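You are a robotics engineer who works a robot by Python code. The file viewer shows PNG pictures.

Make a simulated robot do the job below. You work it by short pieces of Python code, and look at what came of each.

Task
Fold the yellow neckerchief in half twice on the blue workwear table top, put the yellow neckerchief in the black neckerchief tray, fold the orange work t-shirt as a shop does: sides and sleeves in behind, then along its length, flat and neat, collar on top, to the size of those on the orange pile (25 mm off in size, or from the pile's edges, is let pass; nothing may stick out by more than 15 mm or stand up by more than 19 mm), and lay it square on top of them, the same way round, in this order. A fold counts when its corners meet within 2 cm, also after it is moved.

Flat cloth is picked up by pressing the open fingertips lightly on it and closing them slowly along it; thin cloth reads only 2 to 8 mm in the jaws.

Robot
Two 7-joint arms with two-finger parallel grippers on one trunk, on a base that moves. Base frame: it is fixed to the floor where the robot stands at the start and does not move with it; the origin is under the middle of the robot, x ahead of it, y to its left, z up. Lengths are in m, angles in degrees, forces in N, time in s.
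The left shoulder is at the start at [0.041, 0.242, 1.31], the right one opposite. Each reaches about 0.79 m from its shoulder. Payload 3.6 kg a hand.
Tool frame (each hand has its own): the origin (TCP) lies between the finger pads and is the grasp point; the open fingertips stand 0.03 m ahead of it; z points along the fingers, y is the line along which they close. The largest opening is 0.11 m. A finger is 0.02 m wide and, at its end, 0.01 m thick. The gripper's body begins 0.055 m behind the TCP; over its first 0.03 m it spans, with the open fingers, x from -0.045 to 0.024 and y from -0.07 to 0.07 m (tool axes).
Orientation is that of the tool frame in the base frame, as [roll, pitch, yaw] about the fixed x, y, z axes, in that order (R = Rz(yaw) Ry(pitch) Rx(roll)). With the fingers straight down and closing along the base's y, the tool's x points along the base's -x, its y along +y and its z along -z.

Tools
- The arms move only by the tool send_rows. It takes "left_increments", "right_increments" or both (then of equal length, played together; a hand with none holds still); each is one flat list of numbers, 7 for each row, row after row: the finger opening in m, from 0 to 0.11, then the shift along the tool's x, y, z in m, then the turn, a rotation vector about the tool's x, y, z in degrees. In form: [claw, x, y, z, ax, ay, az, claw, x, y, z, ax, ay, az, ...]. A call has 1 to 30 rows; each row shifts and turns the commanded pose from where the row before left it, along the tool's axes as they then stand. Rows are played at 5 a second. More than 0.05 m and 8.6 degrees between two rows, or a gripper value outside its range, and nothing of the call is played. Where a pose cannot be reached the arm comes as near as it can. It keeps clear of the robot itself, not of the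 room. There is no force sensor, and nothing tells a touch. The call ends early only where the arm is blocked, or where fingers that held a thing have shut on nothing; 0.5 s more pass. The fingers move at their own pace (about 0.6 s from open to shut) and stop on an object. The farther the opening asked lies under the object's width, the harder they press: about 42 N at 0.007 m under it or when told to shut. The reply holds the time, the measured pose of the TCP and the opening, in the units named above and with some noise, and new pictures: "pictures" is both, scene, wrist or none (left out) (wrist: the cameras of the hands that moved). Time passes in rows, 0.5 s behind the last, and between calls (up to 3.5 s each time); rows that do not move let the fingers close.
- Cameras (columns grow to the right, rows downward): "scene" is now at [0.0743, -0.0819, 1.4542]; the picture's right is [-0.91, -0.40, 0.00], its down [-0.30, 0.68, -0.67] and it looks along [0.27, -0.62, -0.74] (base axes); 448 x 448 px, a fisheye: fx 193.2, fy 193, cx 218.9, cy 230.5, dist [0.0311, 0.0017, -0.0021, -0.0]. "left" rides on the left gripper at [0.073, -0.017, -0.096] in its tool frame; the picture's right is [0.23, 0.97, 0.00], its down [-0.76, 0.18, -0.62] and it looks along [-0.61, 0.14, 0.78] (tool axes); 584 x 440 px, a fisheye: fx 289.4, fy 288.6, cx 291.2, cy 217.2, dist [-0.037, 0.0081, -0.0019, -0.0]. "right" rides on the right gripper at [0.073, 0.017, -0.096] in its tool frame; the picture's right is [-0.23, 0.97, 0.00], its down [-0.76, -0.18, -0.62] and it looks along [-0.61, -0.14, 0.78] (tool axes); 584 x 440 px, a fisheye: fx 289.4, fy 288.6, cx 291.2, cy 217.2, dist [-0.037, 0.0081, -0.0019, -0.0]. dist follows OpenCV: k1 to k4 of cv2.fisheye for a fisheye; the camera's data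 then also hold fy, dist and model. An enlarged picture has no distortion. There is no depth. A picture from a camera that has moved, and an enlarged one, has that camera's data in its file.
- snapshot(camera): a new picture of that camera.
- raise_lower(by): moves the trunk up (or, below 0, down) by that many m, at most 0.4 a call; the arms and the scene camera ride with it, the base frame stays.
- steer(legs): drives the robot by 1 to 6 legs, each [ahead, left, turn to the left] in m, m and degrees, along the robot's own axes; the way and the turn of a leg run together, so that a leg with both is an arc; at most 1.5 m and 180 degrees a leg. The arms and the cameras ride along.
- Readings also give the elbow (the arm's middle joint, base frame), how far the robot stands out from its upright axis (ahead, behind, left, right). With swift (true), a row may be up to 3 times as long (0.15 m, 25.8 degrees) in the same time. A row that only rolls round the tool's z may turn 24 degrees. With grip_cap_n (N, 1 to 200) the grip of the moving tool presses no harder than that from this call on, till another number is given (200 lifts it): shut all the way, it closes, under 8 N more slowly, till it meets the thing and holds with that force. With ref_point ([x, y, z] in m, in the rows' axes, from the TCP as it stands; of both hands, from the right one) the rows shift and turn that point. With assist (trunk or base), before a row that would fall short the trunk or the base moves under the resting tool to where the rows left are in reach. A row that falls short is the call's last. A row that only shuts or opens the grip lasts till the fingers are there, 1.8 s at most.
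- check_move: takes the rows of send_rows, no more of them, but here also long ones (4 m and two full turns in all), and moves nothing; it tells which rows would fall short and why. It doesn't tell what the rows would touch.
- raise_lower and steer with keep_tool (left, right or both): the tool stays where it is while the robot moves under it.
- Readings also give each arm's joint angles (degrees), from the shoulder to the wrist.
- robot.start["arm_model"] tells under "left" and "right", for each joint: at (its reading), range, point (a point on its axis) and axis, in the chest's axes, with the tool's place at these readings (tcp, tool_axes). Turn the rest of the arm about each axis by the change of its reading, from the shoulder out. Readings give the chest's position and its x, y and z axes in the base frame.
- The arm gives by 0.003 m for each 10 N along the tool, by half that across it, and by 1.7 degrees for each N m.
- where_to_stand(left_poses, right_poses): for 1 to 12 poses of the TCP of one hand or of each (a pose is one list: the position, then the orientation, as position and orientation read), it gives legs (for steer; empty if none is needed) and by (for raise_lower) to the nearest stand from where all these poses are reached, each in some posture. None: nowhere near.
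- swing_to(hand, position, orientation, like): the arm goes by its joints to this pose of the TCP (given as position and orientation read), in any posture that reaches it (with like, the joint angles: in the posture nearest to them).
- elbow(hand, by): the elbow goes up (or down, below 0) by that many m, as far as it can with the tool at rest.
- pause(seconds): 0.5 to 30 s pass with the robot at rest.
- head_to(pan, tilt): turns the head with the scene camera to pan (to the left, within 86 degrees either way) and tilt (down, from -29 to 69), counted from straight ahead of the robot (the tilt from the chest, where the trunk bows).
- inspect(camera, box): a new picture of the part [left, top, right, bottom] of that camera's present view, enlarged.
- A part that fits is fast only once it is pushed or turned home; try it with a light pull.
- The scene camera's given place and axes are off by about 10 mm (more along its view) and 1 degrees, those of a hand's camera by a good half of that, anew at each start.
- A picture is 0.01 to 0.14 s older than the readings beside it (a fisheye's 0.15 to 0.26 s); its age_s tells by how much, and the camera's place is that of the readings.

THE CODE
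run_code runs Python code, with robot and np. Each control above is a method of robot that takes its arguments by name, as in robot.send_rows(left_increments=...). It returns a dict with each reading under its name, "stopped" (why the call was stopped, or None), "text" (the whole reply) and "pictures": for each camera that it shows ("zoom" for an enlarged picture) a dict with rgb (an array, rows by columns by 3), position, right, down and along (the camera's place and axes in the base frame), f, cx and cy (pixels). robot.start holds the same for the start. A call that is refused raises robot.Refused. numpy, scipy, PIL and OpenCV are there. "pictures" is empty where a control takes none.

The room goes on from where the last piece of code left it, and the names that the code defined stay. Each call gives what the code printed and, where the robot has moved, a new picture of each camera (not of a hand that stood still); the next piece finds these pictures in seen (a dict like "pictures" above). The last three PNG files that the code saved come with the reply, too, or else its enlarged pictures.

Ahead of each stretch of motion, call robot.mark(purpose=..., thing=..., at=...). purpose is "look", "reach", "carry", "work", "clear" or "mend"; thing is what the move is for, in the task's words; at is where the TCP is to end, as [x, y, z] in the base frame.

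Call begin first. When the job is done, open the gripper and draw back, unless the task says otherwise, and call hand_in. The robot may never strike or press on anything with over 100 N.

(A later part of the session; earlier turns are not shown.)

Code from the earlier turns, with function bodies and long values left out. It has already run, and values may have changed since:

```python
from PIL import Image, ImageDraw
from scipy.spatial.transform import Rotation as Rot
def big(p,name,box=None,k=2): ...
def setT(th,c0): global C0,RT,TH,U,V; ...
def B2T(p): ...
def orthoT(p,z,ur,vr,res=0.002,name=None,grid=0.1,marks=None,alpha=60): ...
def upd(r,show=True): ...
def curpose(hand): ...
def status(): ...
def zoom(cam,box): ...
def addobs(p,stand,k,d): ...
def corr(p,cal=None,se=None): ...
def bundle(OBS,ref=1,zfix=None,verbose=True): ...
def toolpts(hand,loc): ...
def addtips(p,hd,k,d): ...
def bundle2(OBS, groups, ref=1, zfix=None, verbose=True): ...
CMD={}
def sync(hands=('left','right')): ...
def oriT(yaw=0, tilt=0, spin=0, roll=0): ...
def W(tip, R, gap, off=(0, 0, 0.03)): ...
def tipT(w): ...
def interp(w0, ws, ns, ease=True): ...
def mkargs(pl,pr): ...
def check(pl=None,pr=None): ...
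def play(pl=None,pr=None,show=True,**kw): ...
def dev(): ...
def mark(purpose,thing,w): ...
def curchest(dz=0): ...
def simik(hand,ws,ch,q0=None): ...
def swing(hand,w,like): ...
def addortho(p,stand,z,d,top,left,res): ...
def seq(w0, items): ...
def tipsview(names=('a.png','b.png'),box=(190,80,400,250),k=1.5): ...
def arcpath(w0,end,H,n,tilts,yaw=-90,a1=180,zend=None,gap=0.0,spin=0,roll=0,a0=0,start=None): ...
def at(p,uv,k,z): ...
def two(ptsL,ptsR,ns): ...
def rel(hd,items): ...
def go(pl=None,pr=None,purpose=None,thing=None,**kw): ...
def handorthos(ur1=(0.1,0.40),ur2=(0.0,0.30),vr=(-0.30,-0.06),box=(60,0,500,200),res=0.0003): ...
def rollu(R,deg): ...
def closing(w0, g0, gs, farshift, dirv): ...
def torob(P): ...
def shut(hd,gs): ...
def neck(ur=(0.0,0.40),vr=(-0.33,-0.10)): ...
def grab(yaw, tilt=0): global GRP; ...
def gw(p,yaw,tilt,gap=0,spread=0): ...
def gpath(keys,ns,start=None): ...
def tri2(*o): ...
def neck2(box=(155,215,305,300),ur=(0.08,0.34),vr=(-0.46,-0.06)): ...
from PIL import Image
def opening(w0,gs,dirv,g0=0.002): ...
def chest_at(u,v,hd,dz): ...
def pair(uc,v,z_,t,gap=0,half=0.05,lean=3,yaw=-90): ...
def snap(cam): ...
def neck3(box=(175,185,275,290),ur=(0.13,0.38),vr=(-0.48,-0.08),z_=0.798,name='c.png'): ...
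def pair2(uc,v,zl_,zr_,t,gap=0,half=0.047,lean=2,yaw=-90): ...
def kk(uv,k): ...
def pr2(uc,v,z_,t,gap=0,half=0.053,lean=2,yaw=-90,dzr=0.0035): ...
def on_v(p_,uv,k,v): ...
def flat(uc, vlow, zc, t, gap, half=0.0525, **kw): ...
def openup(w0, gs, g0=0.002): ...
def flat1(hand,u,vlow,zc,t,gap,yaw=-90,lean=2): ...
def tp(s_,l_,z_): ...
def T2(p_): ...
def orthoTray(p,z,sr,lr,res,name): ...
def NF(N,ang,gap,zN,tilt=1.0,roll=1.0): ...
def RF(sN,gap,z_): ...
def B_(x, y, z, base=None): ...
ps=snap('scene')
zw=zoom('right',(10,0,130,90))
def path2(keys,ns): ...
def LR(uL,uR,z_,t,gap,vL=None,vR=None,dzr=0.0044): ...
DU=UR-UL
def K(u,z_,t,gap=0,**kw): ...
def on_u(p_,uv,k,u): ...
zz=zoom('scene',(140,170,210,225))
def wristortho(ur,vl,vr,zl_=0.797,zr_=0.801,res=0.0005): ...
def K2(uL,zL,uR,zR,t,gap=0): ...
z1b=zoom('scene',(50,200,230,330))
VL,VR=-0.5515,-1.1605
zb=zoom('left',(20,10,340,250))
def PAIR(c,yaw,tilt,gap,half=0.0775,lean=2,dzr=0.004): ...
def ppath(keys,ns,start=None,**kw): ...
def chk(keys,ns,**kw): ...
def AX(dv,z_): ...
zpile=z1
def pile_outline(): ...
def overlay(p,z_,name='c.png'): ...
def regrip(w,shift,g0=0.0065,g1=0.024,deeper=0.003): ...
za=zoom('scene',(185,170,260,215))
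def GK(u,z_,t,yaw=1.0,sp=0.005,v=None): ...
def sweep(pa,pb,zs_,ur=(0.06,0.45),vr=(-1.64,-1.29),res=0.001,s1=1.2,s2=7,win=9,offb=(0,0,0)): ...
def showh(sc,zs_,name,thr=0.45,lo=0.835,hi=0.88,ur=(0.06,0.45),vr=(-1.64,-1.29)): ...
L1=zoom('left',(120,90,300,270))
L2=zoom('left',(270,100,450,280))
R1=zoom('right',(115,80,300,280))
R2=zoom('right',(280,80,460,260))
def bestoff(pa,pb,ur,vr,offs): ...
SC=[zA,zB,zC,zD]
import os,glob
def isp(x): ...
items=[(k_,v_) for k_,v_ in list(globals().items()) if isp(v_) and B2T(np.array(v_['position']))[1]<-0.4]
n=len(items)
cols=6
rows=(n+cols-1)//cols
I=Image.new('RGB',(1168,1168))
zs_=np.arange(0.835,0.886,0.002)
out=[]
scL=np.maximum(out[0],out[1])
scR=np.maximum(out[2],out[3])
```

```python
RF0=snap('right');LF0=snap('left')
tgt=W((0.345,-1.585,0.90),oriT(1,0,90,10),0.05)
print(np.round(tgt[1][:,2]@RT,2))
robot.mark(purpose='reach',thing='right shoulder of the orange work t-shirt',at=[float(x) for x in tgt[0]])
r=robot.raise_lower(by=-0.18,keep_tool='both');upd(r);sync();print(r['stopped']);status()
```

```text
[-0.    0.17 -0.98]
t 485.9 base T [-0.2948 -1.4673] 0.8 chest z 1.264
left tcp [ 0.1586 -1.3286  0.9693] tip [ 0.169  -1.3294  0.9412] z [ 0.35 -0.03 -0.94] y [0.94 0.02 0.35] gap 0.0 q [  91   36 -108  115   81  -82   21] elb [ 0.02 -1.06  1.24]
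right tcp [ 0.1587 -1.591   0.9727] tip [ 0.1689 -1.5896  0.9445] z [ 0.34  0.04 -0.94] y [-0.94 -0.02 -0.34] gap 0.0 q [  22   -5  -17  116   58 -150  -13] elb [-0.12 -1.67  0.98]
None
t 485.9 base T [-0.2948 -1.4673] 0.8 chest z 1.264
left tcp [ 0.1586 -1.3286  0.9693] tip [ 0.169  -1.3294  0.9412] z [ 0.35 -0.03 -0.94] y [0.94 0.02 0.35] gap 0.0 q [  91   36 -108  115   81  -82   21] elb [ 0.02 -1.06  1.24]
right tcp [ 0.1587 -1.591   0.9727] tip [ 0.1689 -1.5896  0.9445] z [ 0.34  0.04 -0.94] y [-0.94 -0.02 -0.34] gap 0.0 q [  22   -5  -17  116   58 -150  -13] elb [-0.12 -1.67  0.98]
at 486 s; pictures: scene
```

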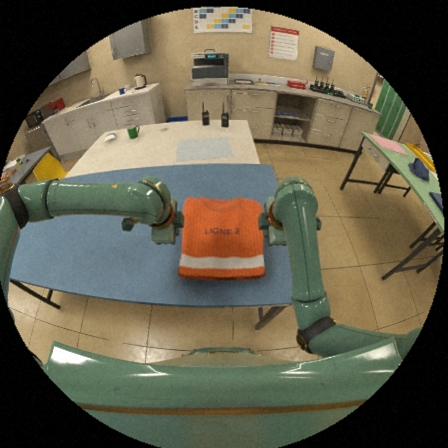

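```python
print(r['text'][:900])
for tilt_,roll_ in ((0,10),(0,15),(0,20),(4,15),(8,15)):
    ws=[W((0.26,-1.588,0.925),oriT(1,10,90,6),0.025),W((0.345,-1.585,0.885),oriT(1,tilt_,90,roll_),0.05),W((0.345,-1.585,0.842),oriT(1,tilt_,90,roll_),0.05),W((0.345,-1.56,0.842),oriT(1,tilt_,90,roll_),0.05)]
    pr=interp(CMD['right'],ws,[4,4,3,3])
    print(tilt_,roll_,robot.check_move(**mkargs(None,pr))['text'][:400])
```

```text
time_s: 485.9
left_position: [-0.1805, -1.6439, 0.9693]
left_orientation: [159.8, 1.7, 65.5]
left_finger_gap: 0.0
left_joint angles: [91.1, 36.4, -107.6, 114.8, 81.0, -82.3, 20.8]
left_elbow: [-0.1959, -1.3392, 1.236]
right_position: [-0.2909, -1.8819, 0.9727]
right_orientation: [-160.0, 2.1, -113.2]
right_finger_gap: 0.0
right_joint angles: [22.2, -5.1, -16.6, 115.5, 58.2, -150.2, -13.4]
right_elbow: [-0.5808, -1.8351, 0.9751]
right hand out of reach, approached as far as the arm can: row 1
trunk travel left (down, up): [-0.378, 0.385]
robot x, y, heading: [-0.6502, -1.5788, -24.1]
stands out: [0.49, 0.32, 0.47, 0.3]
chest position: [-0.6228, -1.5913, 1.264]
chest axes: [[0.9089, -0.4078, -0.0873], [0.4094, 0.9124, -0.0001], [0.0797, -0.0357, 0.9962]]
head pan, tilt: [0.0, 52.1]
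Traceback (most recent call last):
  File "code235", line 5, in <module>
    print(tilt_,roll_,robot.check_move(**mkargs(None,pr))['text'][:400])
                                         ~~~~~~^^^^^^^^^
  File "code19", line 37, in mkargs
    if pr: a['right_increments']=rows(CMD['right'],pr)
                                 ~~~~^^^^^^^^^^^^^^^^^
TypeError: 'int' object is not callable
at 486 s; pictures: none, as the robot has not moved
```

```python
def rows(w0,path):
    out=[];P,R=w0[0],w0[1]
    for p,r,g_ in path:
        d=R.T@(p-P);w=np.degrees(Rot.from_matrix(R.T@r).as_rotvec())
        out+= [float(np.clip(g_,0,0.11))]+list(map(float,d))+list(map(float,w));P,R=p,r
    return out
for tilt_,roll_ in ((0,10),(0,15),(0,20),(4,15),(8,15),(15,10),(22,10)):
    ws=[W((0.26,-1.588,0.925),oriT(1,10+tilt_/2,90,6),0.025),W((0.345,-1.585,0.885),oriT(1,tilt_,90,roll_),0.05),W((0.345,-1.585,0.842),oriT(1,tilt_,90,roll_),0.05),W((0.345,-1.56,0.842),oriT(1,tilt_,90,roll_),0.05)]
    pr=interp(CMD['right'],ws,[4,4,3,3])
    print(tilt_,roll_,robot.check_move(**mkargs(None,pr))['text'][:400])
```

```text
0 10 right hand would fall short: row 8, 9, 10, 11, 14 (row 8: the arm is stretched; short by 0.009 m and 2.0 degrees; the last pose is in reach with the trunk moved by -0.15 m; with assist the robot looks for a place from which the rows are in reach)
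0 15 right hand would fall short: row 8, 9, 10, 11, 14 (row 8: the arm is stretched; short by 0.009 m and 2.0 degrees; the last pose is in reach with the trunk moved by -0.15 m; with assist the robot looks for a place from which the rows are in reach)
0 20 right hand would fall short: row 8, 9, 10, 11, 14 (row 8: the arm is stretched; short by 0.009 m and 2.0 degrees; the last pose is in reach with the trunk moved by -0.15 m; with assist the robot looks for a place from which the rows are in reach)
4 15 right hand would fall short: row 10, 11, 14 (row 10: the arm is stretched; short by 0.019 m and 0.0 degrees; the last pose is in reach with the trunk moved by -0.15 m; with assist the robot looks for a place from which the rows are in reach)
8 15 every row is in reach
15 10 every row is in reach
22 10 every row is in reach
at 486 s; pictures: scene
```

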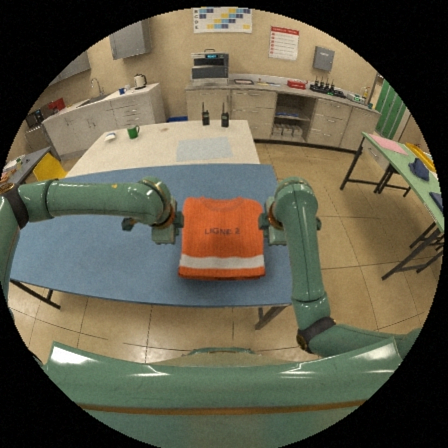

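```python
RF0=snap('right');R0z=[zoom('right',b) for b in ((60,40,320,300),(260,40,520,300))]
pr=interp(CMD['right'],[W((0.305,-1.586,0.915),oriT(1,4,90,8),0.05)],[8])
r=go(None,pr,'reach','right shoulder of the orange work t-shirt')
if r is not None:
    r=robot.raise_lower(by=-0.09,keep_tool='both');upd(r);sync();print(r['text'][-520:])
    RF1=snap('right');R1z=[zoom('right',b) for b in ((60,40,320,300),(260,40,520,300))]
```

```text
NOTE ["right joints allow a turn about the tool's z of: [230.0, -140.0]"]
t 487.9 base T [-0.2948 -1.4673] 0.8 chest z 1.264
left tcp [ 0.159  -1.3284  0.9679] tip [ 0.1693 -1.3292  0.9397] z [ 0.34 -0.03 -0.94] y [0.94 0.02 0.34] gap 0.0 q [  91   36 -108  115   81  -82   21] elb [ 0.02 -1.06  1.23]
right tcp [ 0.3033 -1.5904  0.9443] tip [ 0.3053 -1.5864  0.9146] z [ 0.06  0.14 -0.99] y [-1.   -0.02 -0.07] gap 0.05 q [  55   -3  -14   57   59 -124  -32] elb [ 0.01 -1.68  1.08]
 dev left [ 0.3  0.2 -1.4] [-0.   0.1 -0. ]
 dev right [ 0.3 -0.4 -0.4] [-0.3  0.1  0.1]
t 491.4 base T [-0.2948 -1.4673] 0.8 chest z 1.1748
left tcp [ 0.1591 -1.3286  0.9682] tip [ 0.1695 -1.3294  0.9401] z [ 0.35 -0.02 -0.94] y [0.94 0.02 0.35] gap 0.0 q [ 106   39 -103  124   97  -92   26] elb [ 0.03 -1.05  1.2 ]
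right tcp [ 0.3034 -1.5913  0.9446] tip [ 0.3054 -1.5872  0.915 ] z [ 0.07  0.14 -0.99] y [-1.   -0.01 -0.07] gap 0.05 q [  60  -17    8   74   63 -164  -15] elb [ 0.03 -1.62  1.  ]
3341, 1.1991]
right_position: [-0.1598, -1.9431, 0.9446]
right_orientation: [-175.9, 7.8, -113.5]
right_finger_gap: 0.05
right_joint angles: [59.5, -17.4, 8.4, 73.5, 62.8, -164.1, -14.7]
right_elbow: [-0.417, -1.8509, 1.0029]
trunk travel left (down, up): [-0.288, 0.475]
robot x, y, heading: [-0.6502, -1.5788, -24.1]
stands out: [0.65, 0.32, 0.48, 0.31]
chest position: [-0.5992, -1.6022, 1.1748]
chest axes: [[0.9007, -0.4042, -0.1592], [0.4094, 0.9123, 0.0001], [0.1452, -0.0653, 0.9873]]
head pan, tilt: [0.0, 52.1]
at 491 s; pictures: scene, right, 863_zoom.png, 868_zoom.png, 869_zoom.png
```

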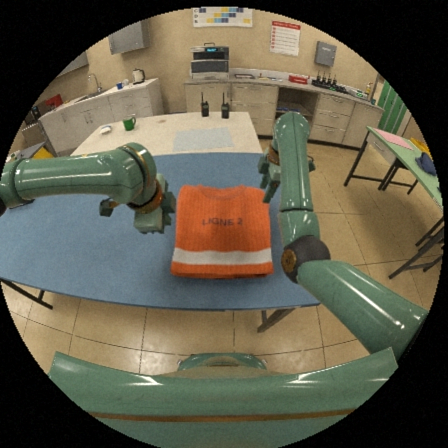

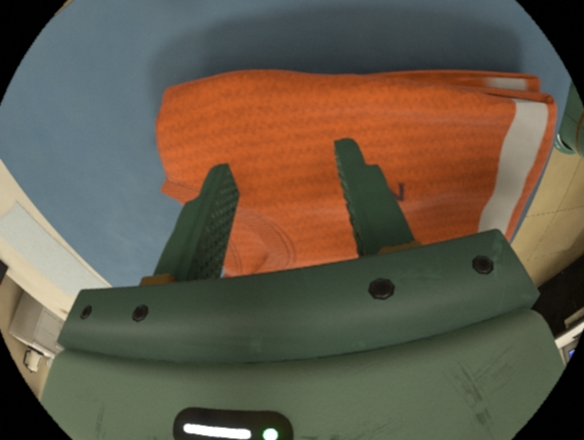

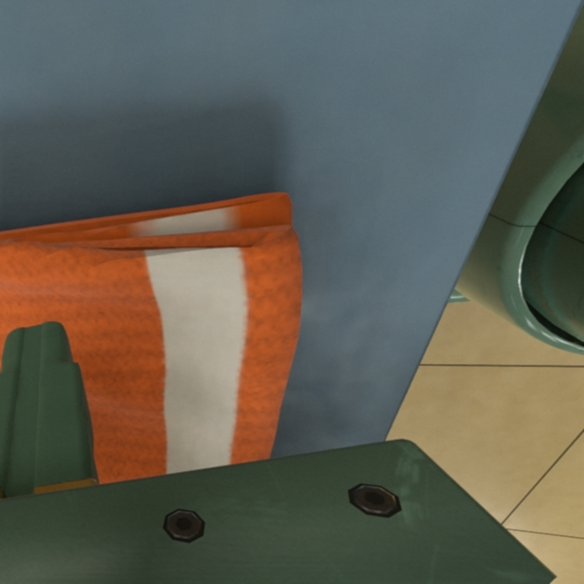

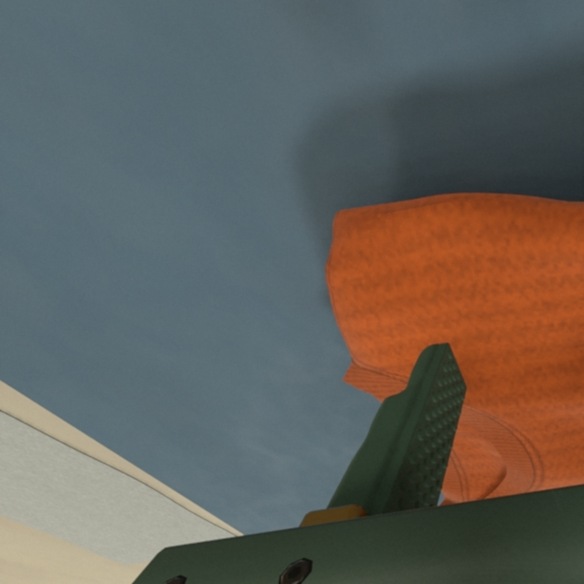

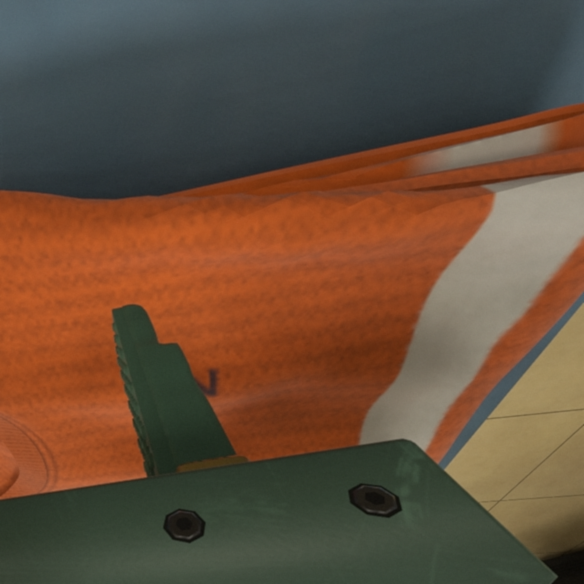

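```python
zs_=np.arange(0.835,0.886,0.002)
best=None
for dv in (-0.003,-0.002,-0.001,0,0.001,0.002,0.003):
    sc=sweep(R0z+[R1,R2],R1z,zs_,s1=0.7,s2=3,win=7,offb=(0,dv,0));q=sc.max(0);s_=np.mean(q[q>-1].clip(0)**2);print(dv,round(s_,3))
    if best is None or s_>best[0]: best=(s_,dv,sc)
H0,q0_=showh(best[2],zs_,'a.png',thr=0.4)
zlow=zoom('scene',(150,160,295,305));big(zlow,'b.png',None,2)
overlay(zlow,0.858)
```

```text
-0.003 0.308
-0.002 0.237
-0.001 0.173
0 0.126
0.001 0.094
0.002 0.084
0.003 0.092
at 491 s; pictures: a.png, b.png, c.png
```

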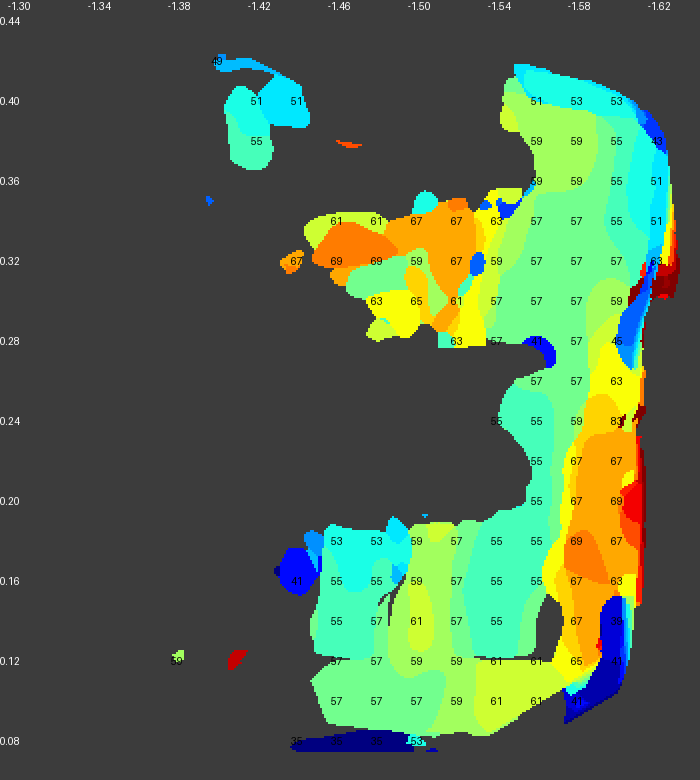

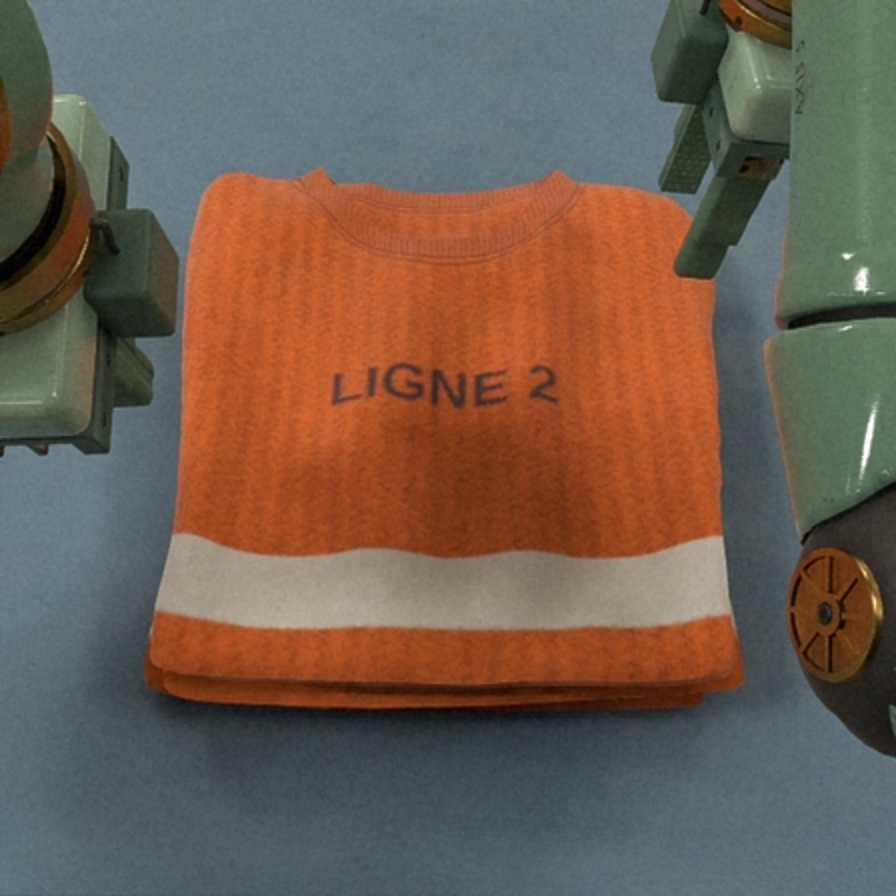

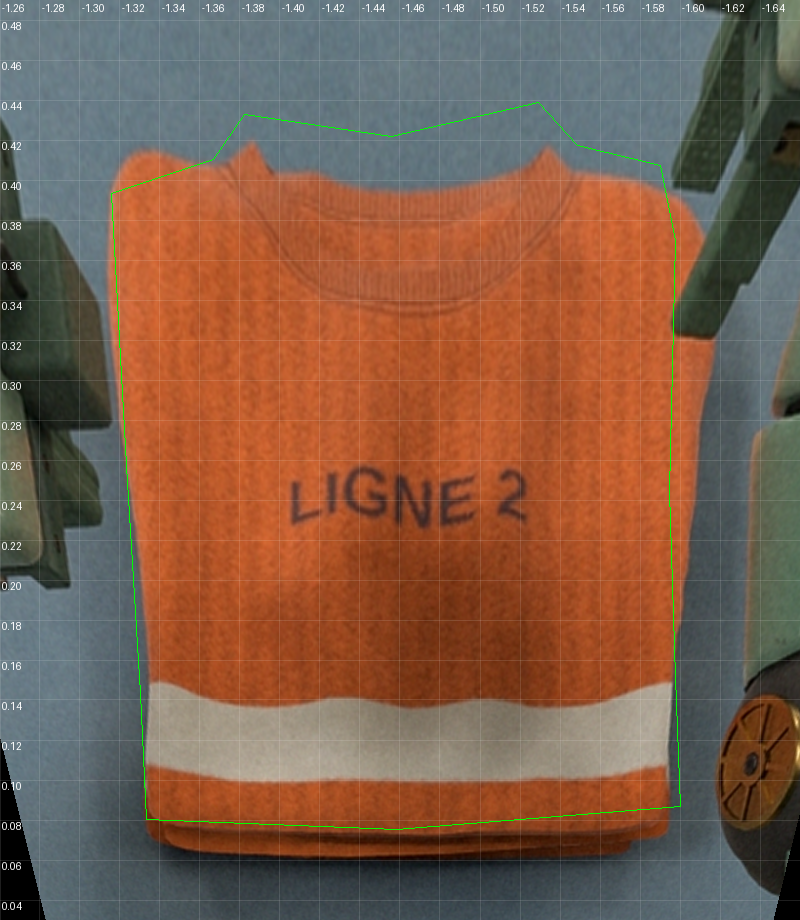

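```python
Rp=oriT(1,0.5,90,5)
pr=interp(CMD['right'],[W((0.338,-1.585,0.875),Rp,0.05),W((0.34,-1.585,0.845),Rp,0.05)],[4,4])
r=go(None,pr,'reach','right shoulder of the orange work t-shirt')
zr=zoom('right',(110,40,450,290));big(zr,'a.png',None,1.5)
z1=zoom('scene',(150,160,295,305));overlay(z1,0.858)
```

```text
NOTE ["right joints allow a turn about the tool's z of: [220.0, -140.0]"]
t 493.3 base T [-0.2948 -1.4673] 0.8 chest z 1.175
left tcp [ 0.1581 -1.3285  0.9684] tip [ 0.1685 -1.3293  0.9403] z [ 0.35 -0.02 -0.94] y [0.94 0.02 0.35] gap 0.0 q [ 106   39 -103  124   96  -92   26] elb [ 0.03 -1.05  1.2 ]
right tcp [ 0.3394 -1.5866  0.8781] tip [ 0.3396 -1.5841  0.8482] z [ 0.01  0.08 -1.  ] y [-1.   -0.02 -0.01] gap 0.05 q [  66   -7   -9   46   55 -128  -32] elb [ 0.06 -1.66  1.03]
 dev left [-0.9  0.1  0.2] [0. 0. 0.]
 dev right [-0.4  0.9  3.2] [-0.2 -0.   0.3]
at 493 s; pictures: scene, right, a.png, c.png
```

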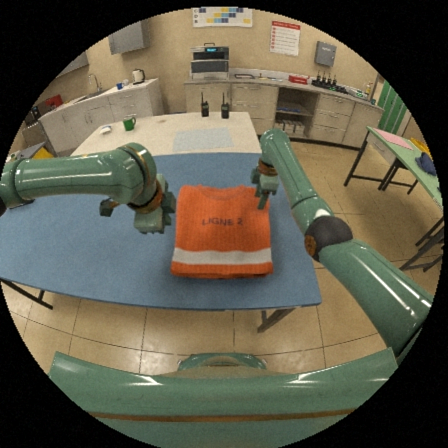

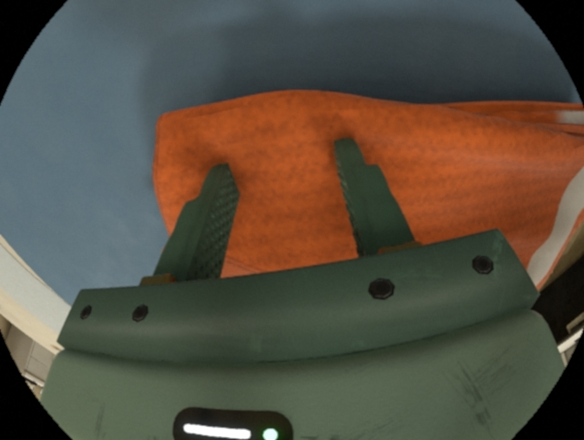

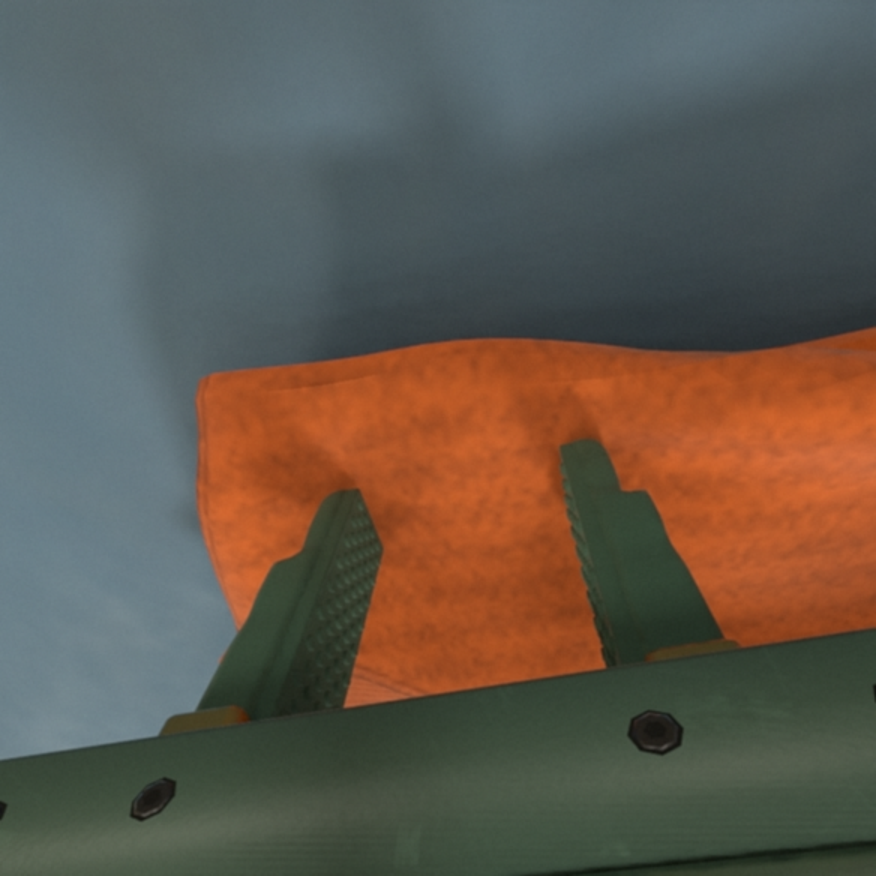

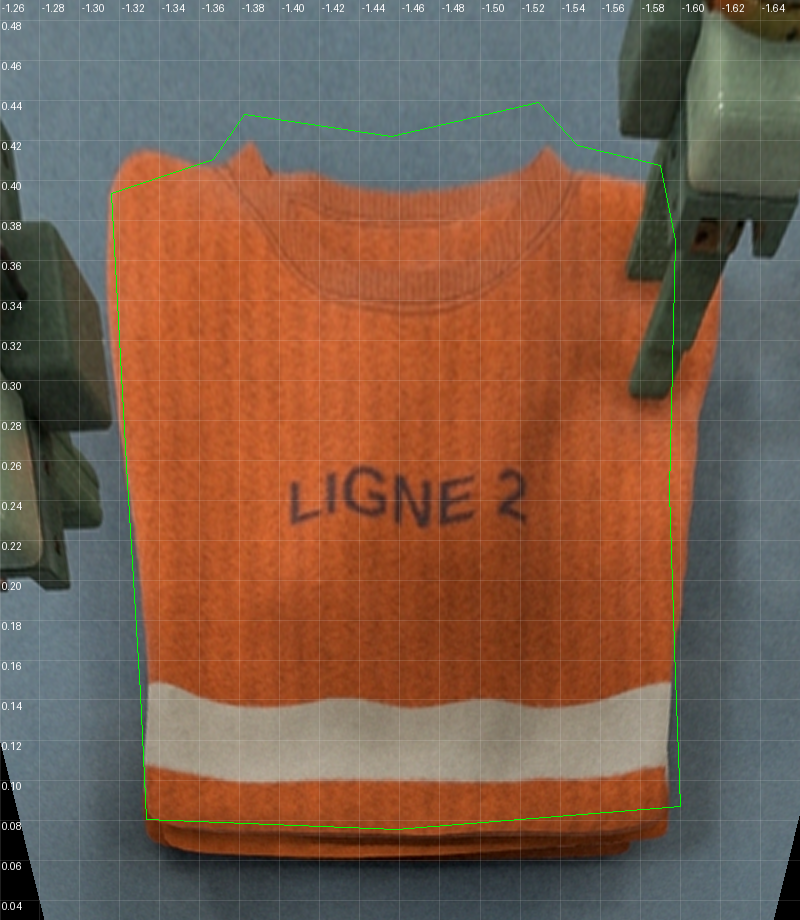

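```python
w0=CMD['right']
pr=seq(w0,[((0,0.001,0.0018),0.05),((0,0.004,0.0022),0.05),((0,0.008,0.0024),0.05),((0,0.012,0.0025),0.05),((0,0.016,0.0026),0.05),((0,0.020,0.0027),0.05),((0,0.022,0.0027),0.05)])
r=go(None,pr,'mend','right shoulder of the orange work t-shirt, in line with the pile')
zr=zoom('right',(110,40,450,290));big(zr,'a.png',None,1.5)
z1=zoom('scene',(150,160,295,305));overlay(z1,0.858);big(z1,'b.png',None,2)
```

```text
NOTE ["right joints allow a turn about the tool's z of: [220.0, -140.0]"]
t 495.1 base T [-0.2948 -1.4673] 0.8 chest z 1.1748
left tcp [ 0.1586 -1.3287  0.9682] tip [ 0.169  -1.3295  0.9401] z [ 0.35 -0.02 -0.94] y [0.94 0.02 0.35] gap 0.0 q [ 106   39 -103  124   97  -92   26] elb [ 0.03 -1.05  1.2 ]
right tcp [ 0.3396 -1.5667  0.879 ] tip [ 0.3398 -1.5644  0.8491] z [ 0.01  0.08 -1.  ] y [-1.   -0.02 -0.01] gap 0.05 q [  67   -9  -10   44   53 -126  -31] elb [ 0.06 -1.65  1.03]
 dev left [-0.5 -0.1  0. ] [0. 0. 0.]
 dev right [-0.2 -1.4  1.4] [-0.5  0.1  0.3]
at 496 s; pictures: scene, right, a.png, c.png, b.png
```

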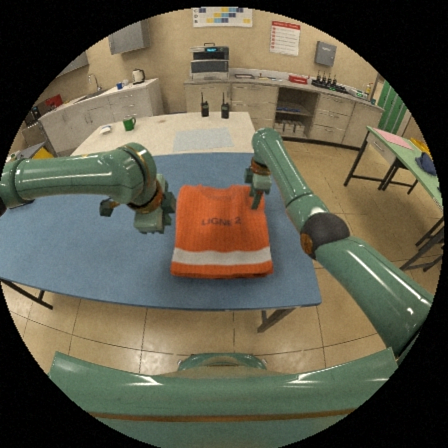

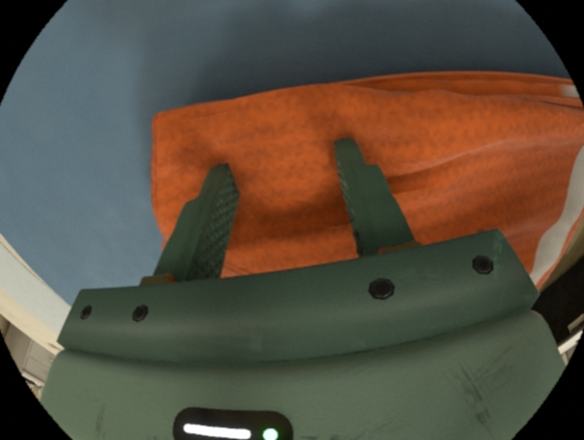

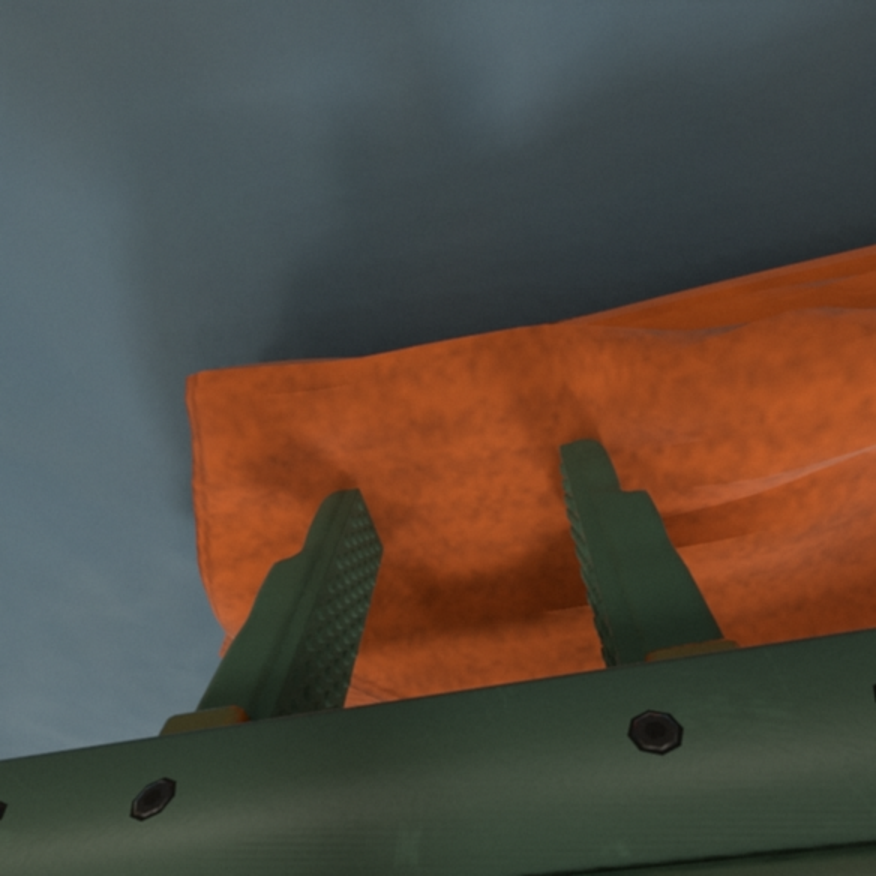

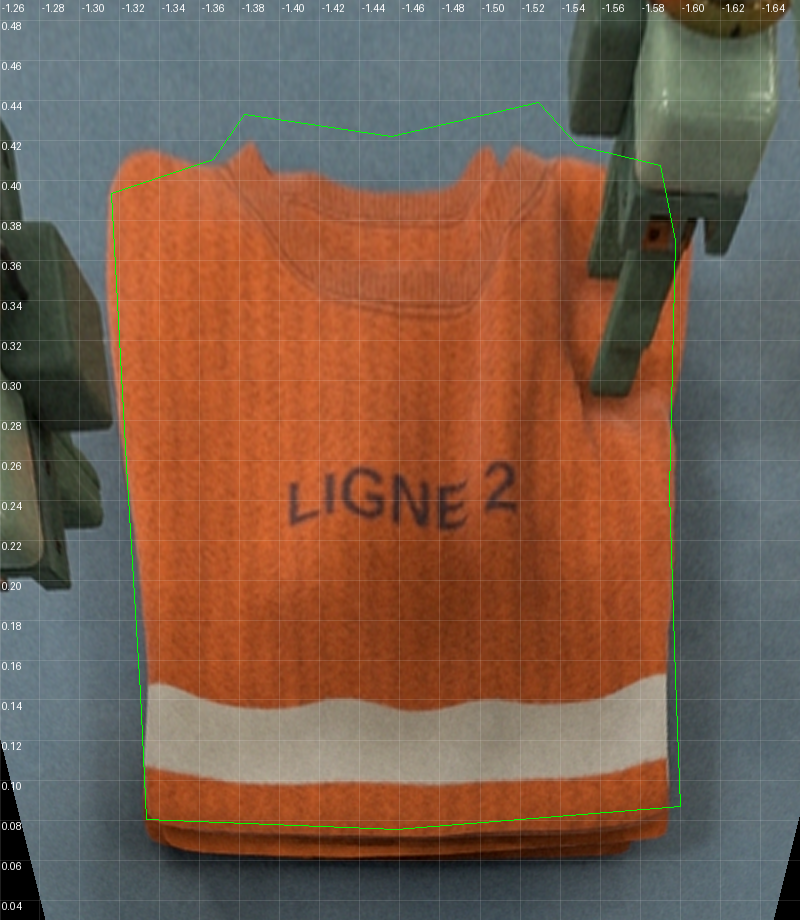

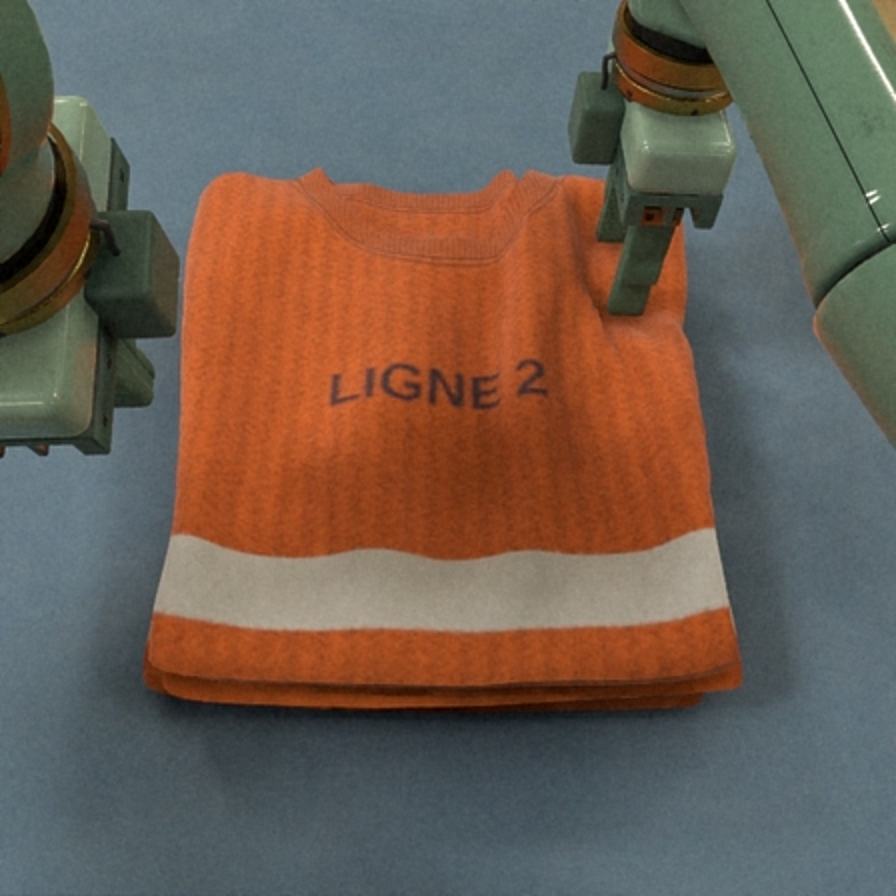

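```python
LF1=snap('left');big(LF1,'a.png',None,1.5)
La=zoom('left',(290,130,470,310));big(La,'b.png',None,1.5)
SC2=[zoom('scene',b) for b in ((165,175,230,240),(215,175,280,240),(165,220,230,285),(215,220,280,285))]
zs_=np.arange(0.839,0.894,0.002)
best=None
for du in (-0.010,-0.008,-0.006,-0.004,-0.002,0):
    sc=sweep(SC2,La,zs_,s1=0.7,s2=3,win=7,offb=(du,0,0));q=sc.max(0);s_=np.mean(q[q>-1].clip(0)**2);print(du,round(s_,3))
    if best is None or s_>best[0]: best=(s_,du,sc)
H1,q1_=showh(best[2],zs_,'c.png',thr=0.35)
```

```text
-0.01 0.115
-0.008 0.137
-0.006 0.207
-0.004 0.138
-0.002 0.109
0 0.102
at 497 s; pictures: a.png, b.png, c.png
```

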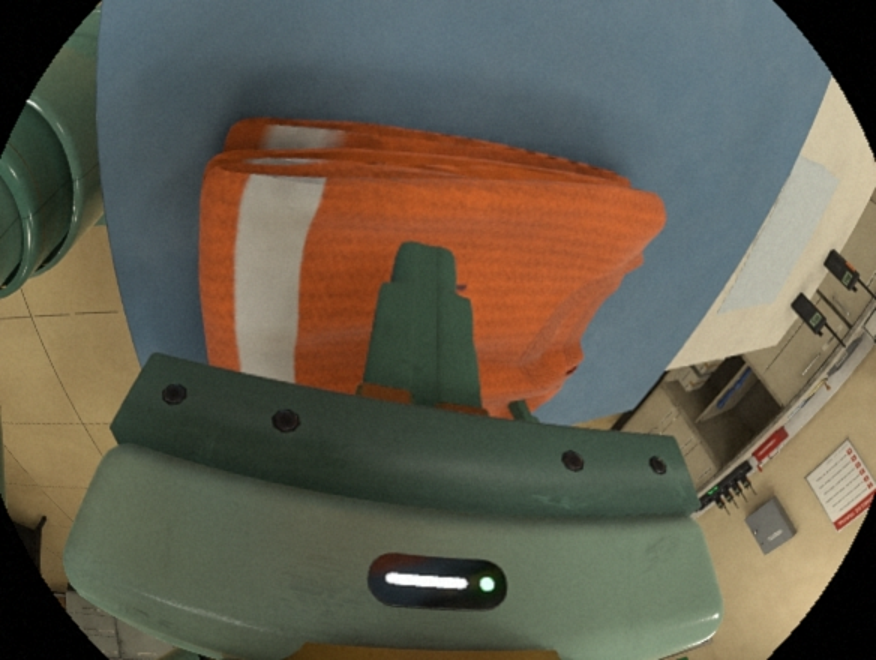

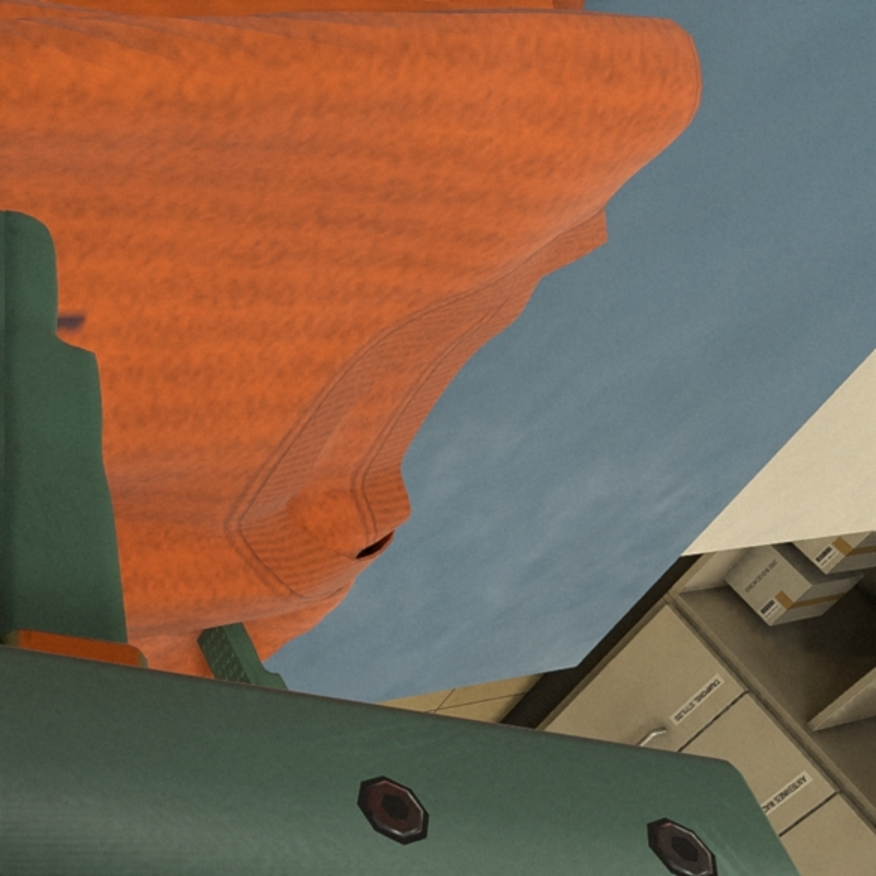

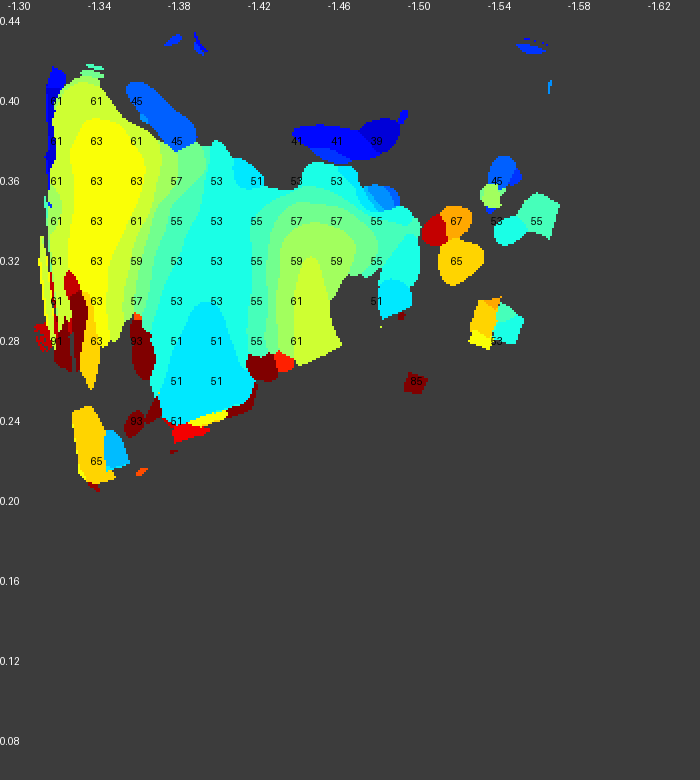

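```python
w0=CMD['right']
pr=seq(w0,[((0,0.0005,0.002),0.05),((0,0.001,0.006),0.05),((0,0.001,0.012),0.05),((0,0,0.021),0.05)])
pr+=interp(pr[-1],[W((0.315,-1.572,0.915),oriT(1,4,90,8),0.05)],[4])
r=go(None,pr,'clear','orange work t-shirt')
R2z=[zoom('right',b) for b in ((60,40,320,300),(260,40,520,300))]
z1=zoom('scene',(150,160,295,305));overlay(z1,0.858);big(z1,'b.png',None,2)
La=zoom('left',(290,130,470,310))
SC2=[zoom('scene',b) for b in ((165,175,230,240),(215,175,280,240),(165,220,230,285),(215,220,280,285))]
sc=sweep(SC2,La,zs_,s1=0.7,s2=3,win=7,offb=(-0.006,0,0));H1,q1_=showh(sc,zs_,'a.png',thr=0.35)
```

```text
NOTE ["right joints allow a turn about the tool's z of: [200.0, -160.0]"]
t 498.9 base T [-0.2948 -1.4673] 0.8 chest z 1.1751
left tcp [ 0.159  -1.3287  0.9678] tip [ 0.1693 -1.3294  0.9396] z [ 0.34 -0.02 -0.94] y [0.94 0.02 0.34] gap 0.0 q [ 106   39 -103  124   97  -92   26] elb [ 0.03 -1.05  1.2 ]
right tcp [ 0.3124 -1.5751  0.9442] tip [ 0.3143 -1.5709  0.9146] z [ 0.06  0.14 -0.99] y [-1.   -0.02 -0.07] gap 0.05 q [  61  -15    4   69   63 -157  -16] elb [ 0.04 -1.62  1.01]
 dev left [-0.1 -0.  -0.4] [-0.   0.1 -0. ]
 dev right [-0.7  1.1 -0.4] [ 0.   0.1 -0. ]
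at 499 s; pictures: scene, right, c.png, b.png, a.png
```

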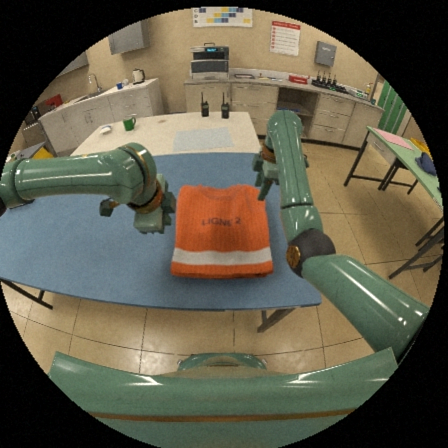

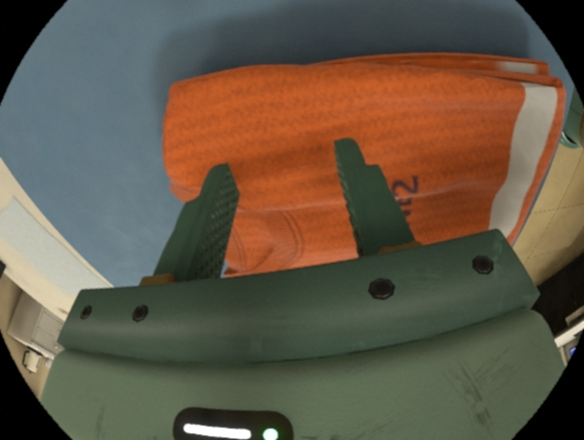

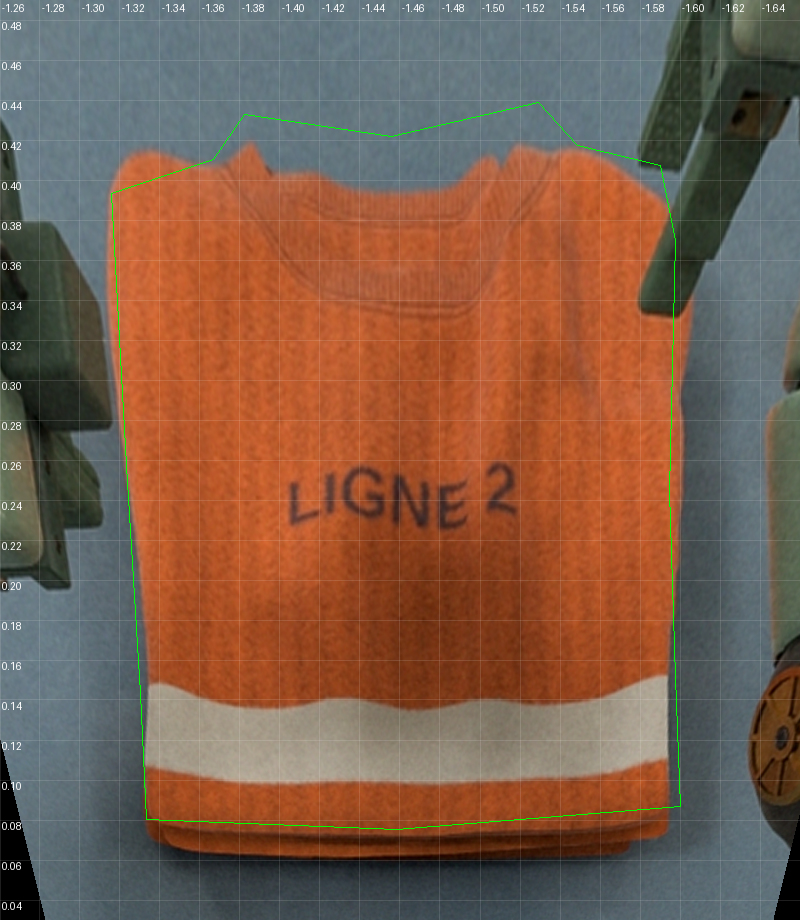

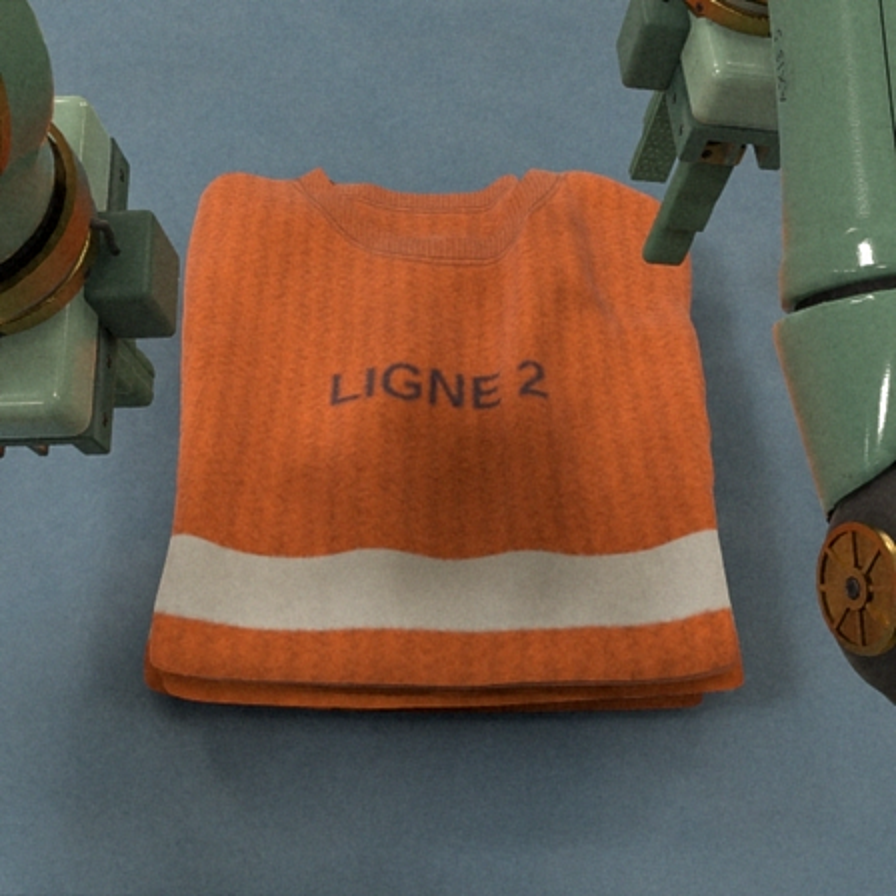

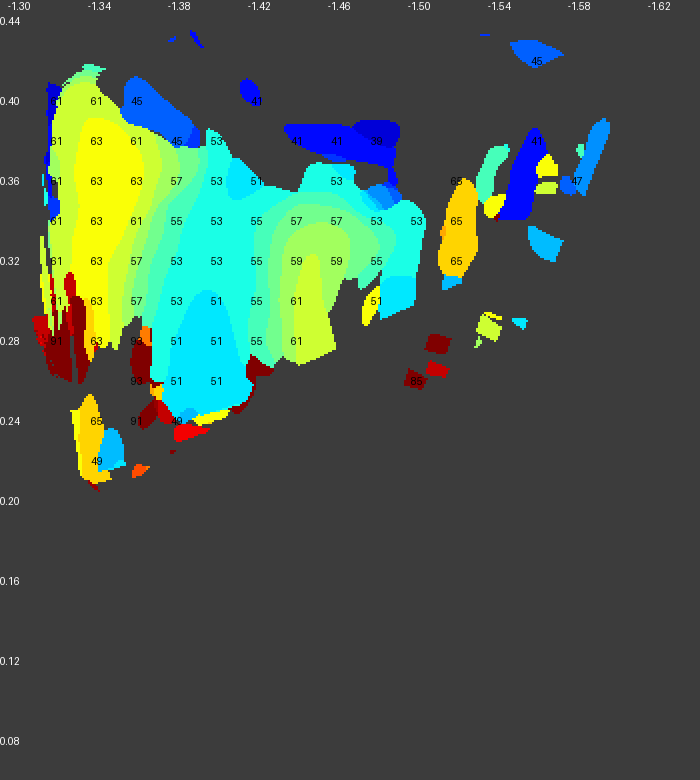

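```python
best=None
for du in (-0.004,-0.002,0,0.002,0.004,0.006):
    sc=sweep(SC2,R2z,zs_,s1=0.7,s2=3,win=7,offb=(du,0,0));q=sc.max(0);s_=np.mean(q[q>-1].clip(0)**2);print(du,round(s_,3))
    if best is None or s_>best[0]: best=(s_,du,sc)
H2,q2_=showh(best[2],zs_,'a.png',thr=0.35,lo=0.84,hi=0.89)
zr=zoom('right',(130,30,400,300));big(zr,'b.png',None,1.6)
zz2=zoom('scene',(205,175,280,250));big(zz2,'c.png',None,2)
```

```text
-0.004 0.125
-0.002 0.127
0 0.129
0.002 0.138
0.004 0.185
0.006 0.166
at 499 s; pictures: a.png, b.png, c.png
```

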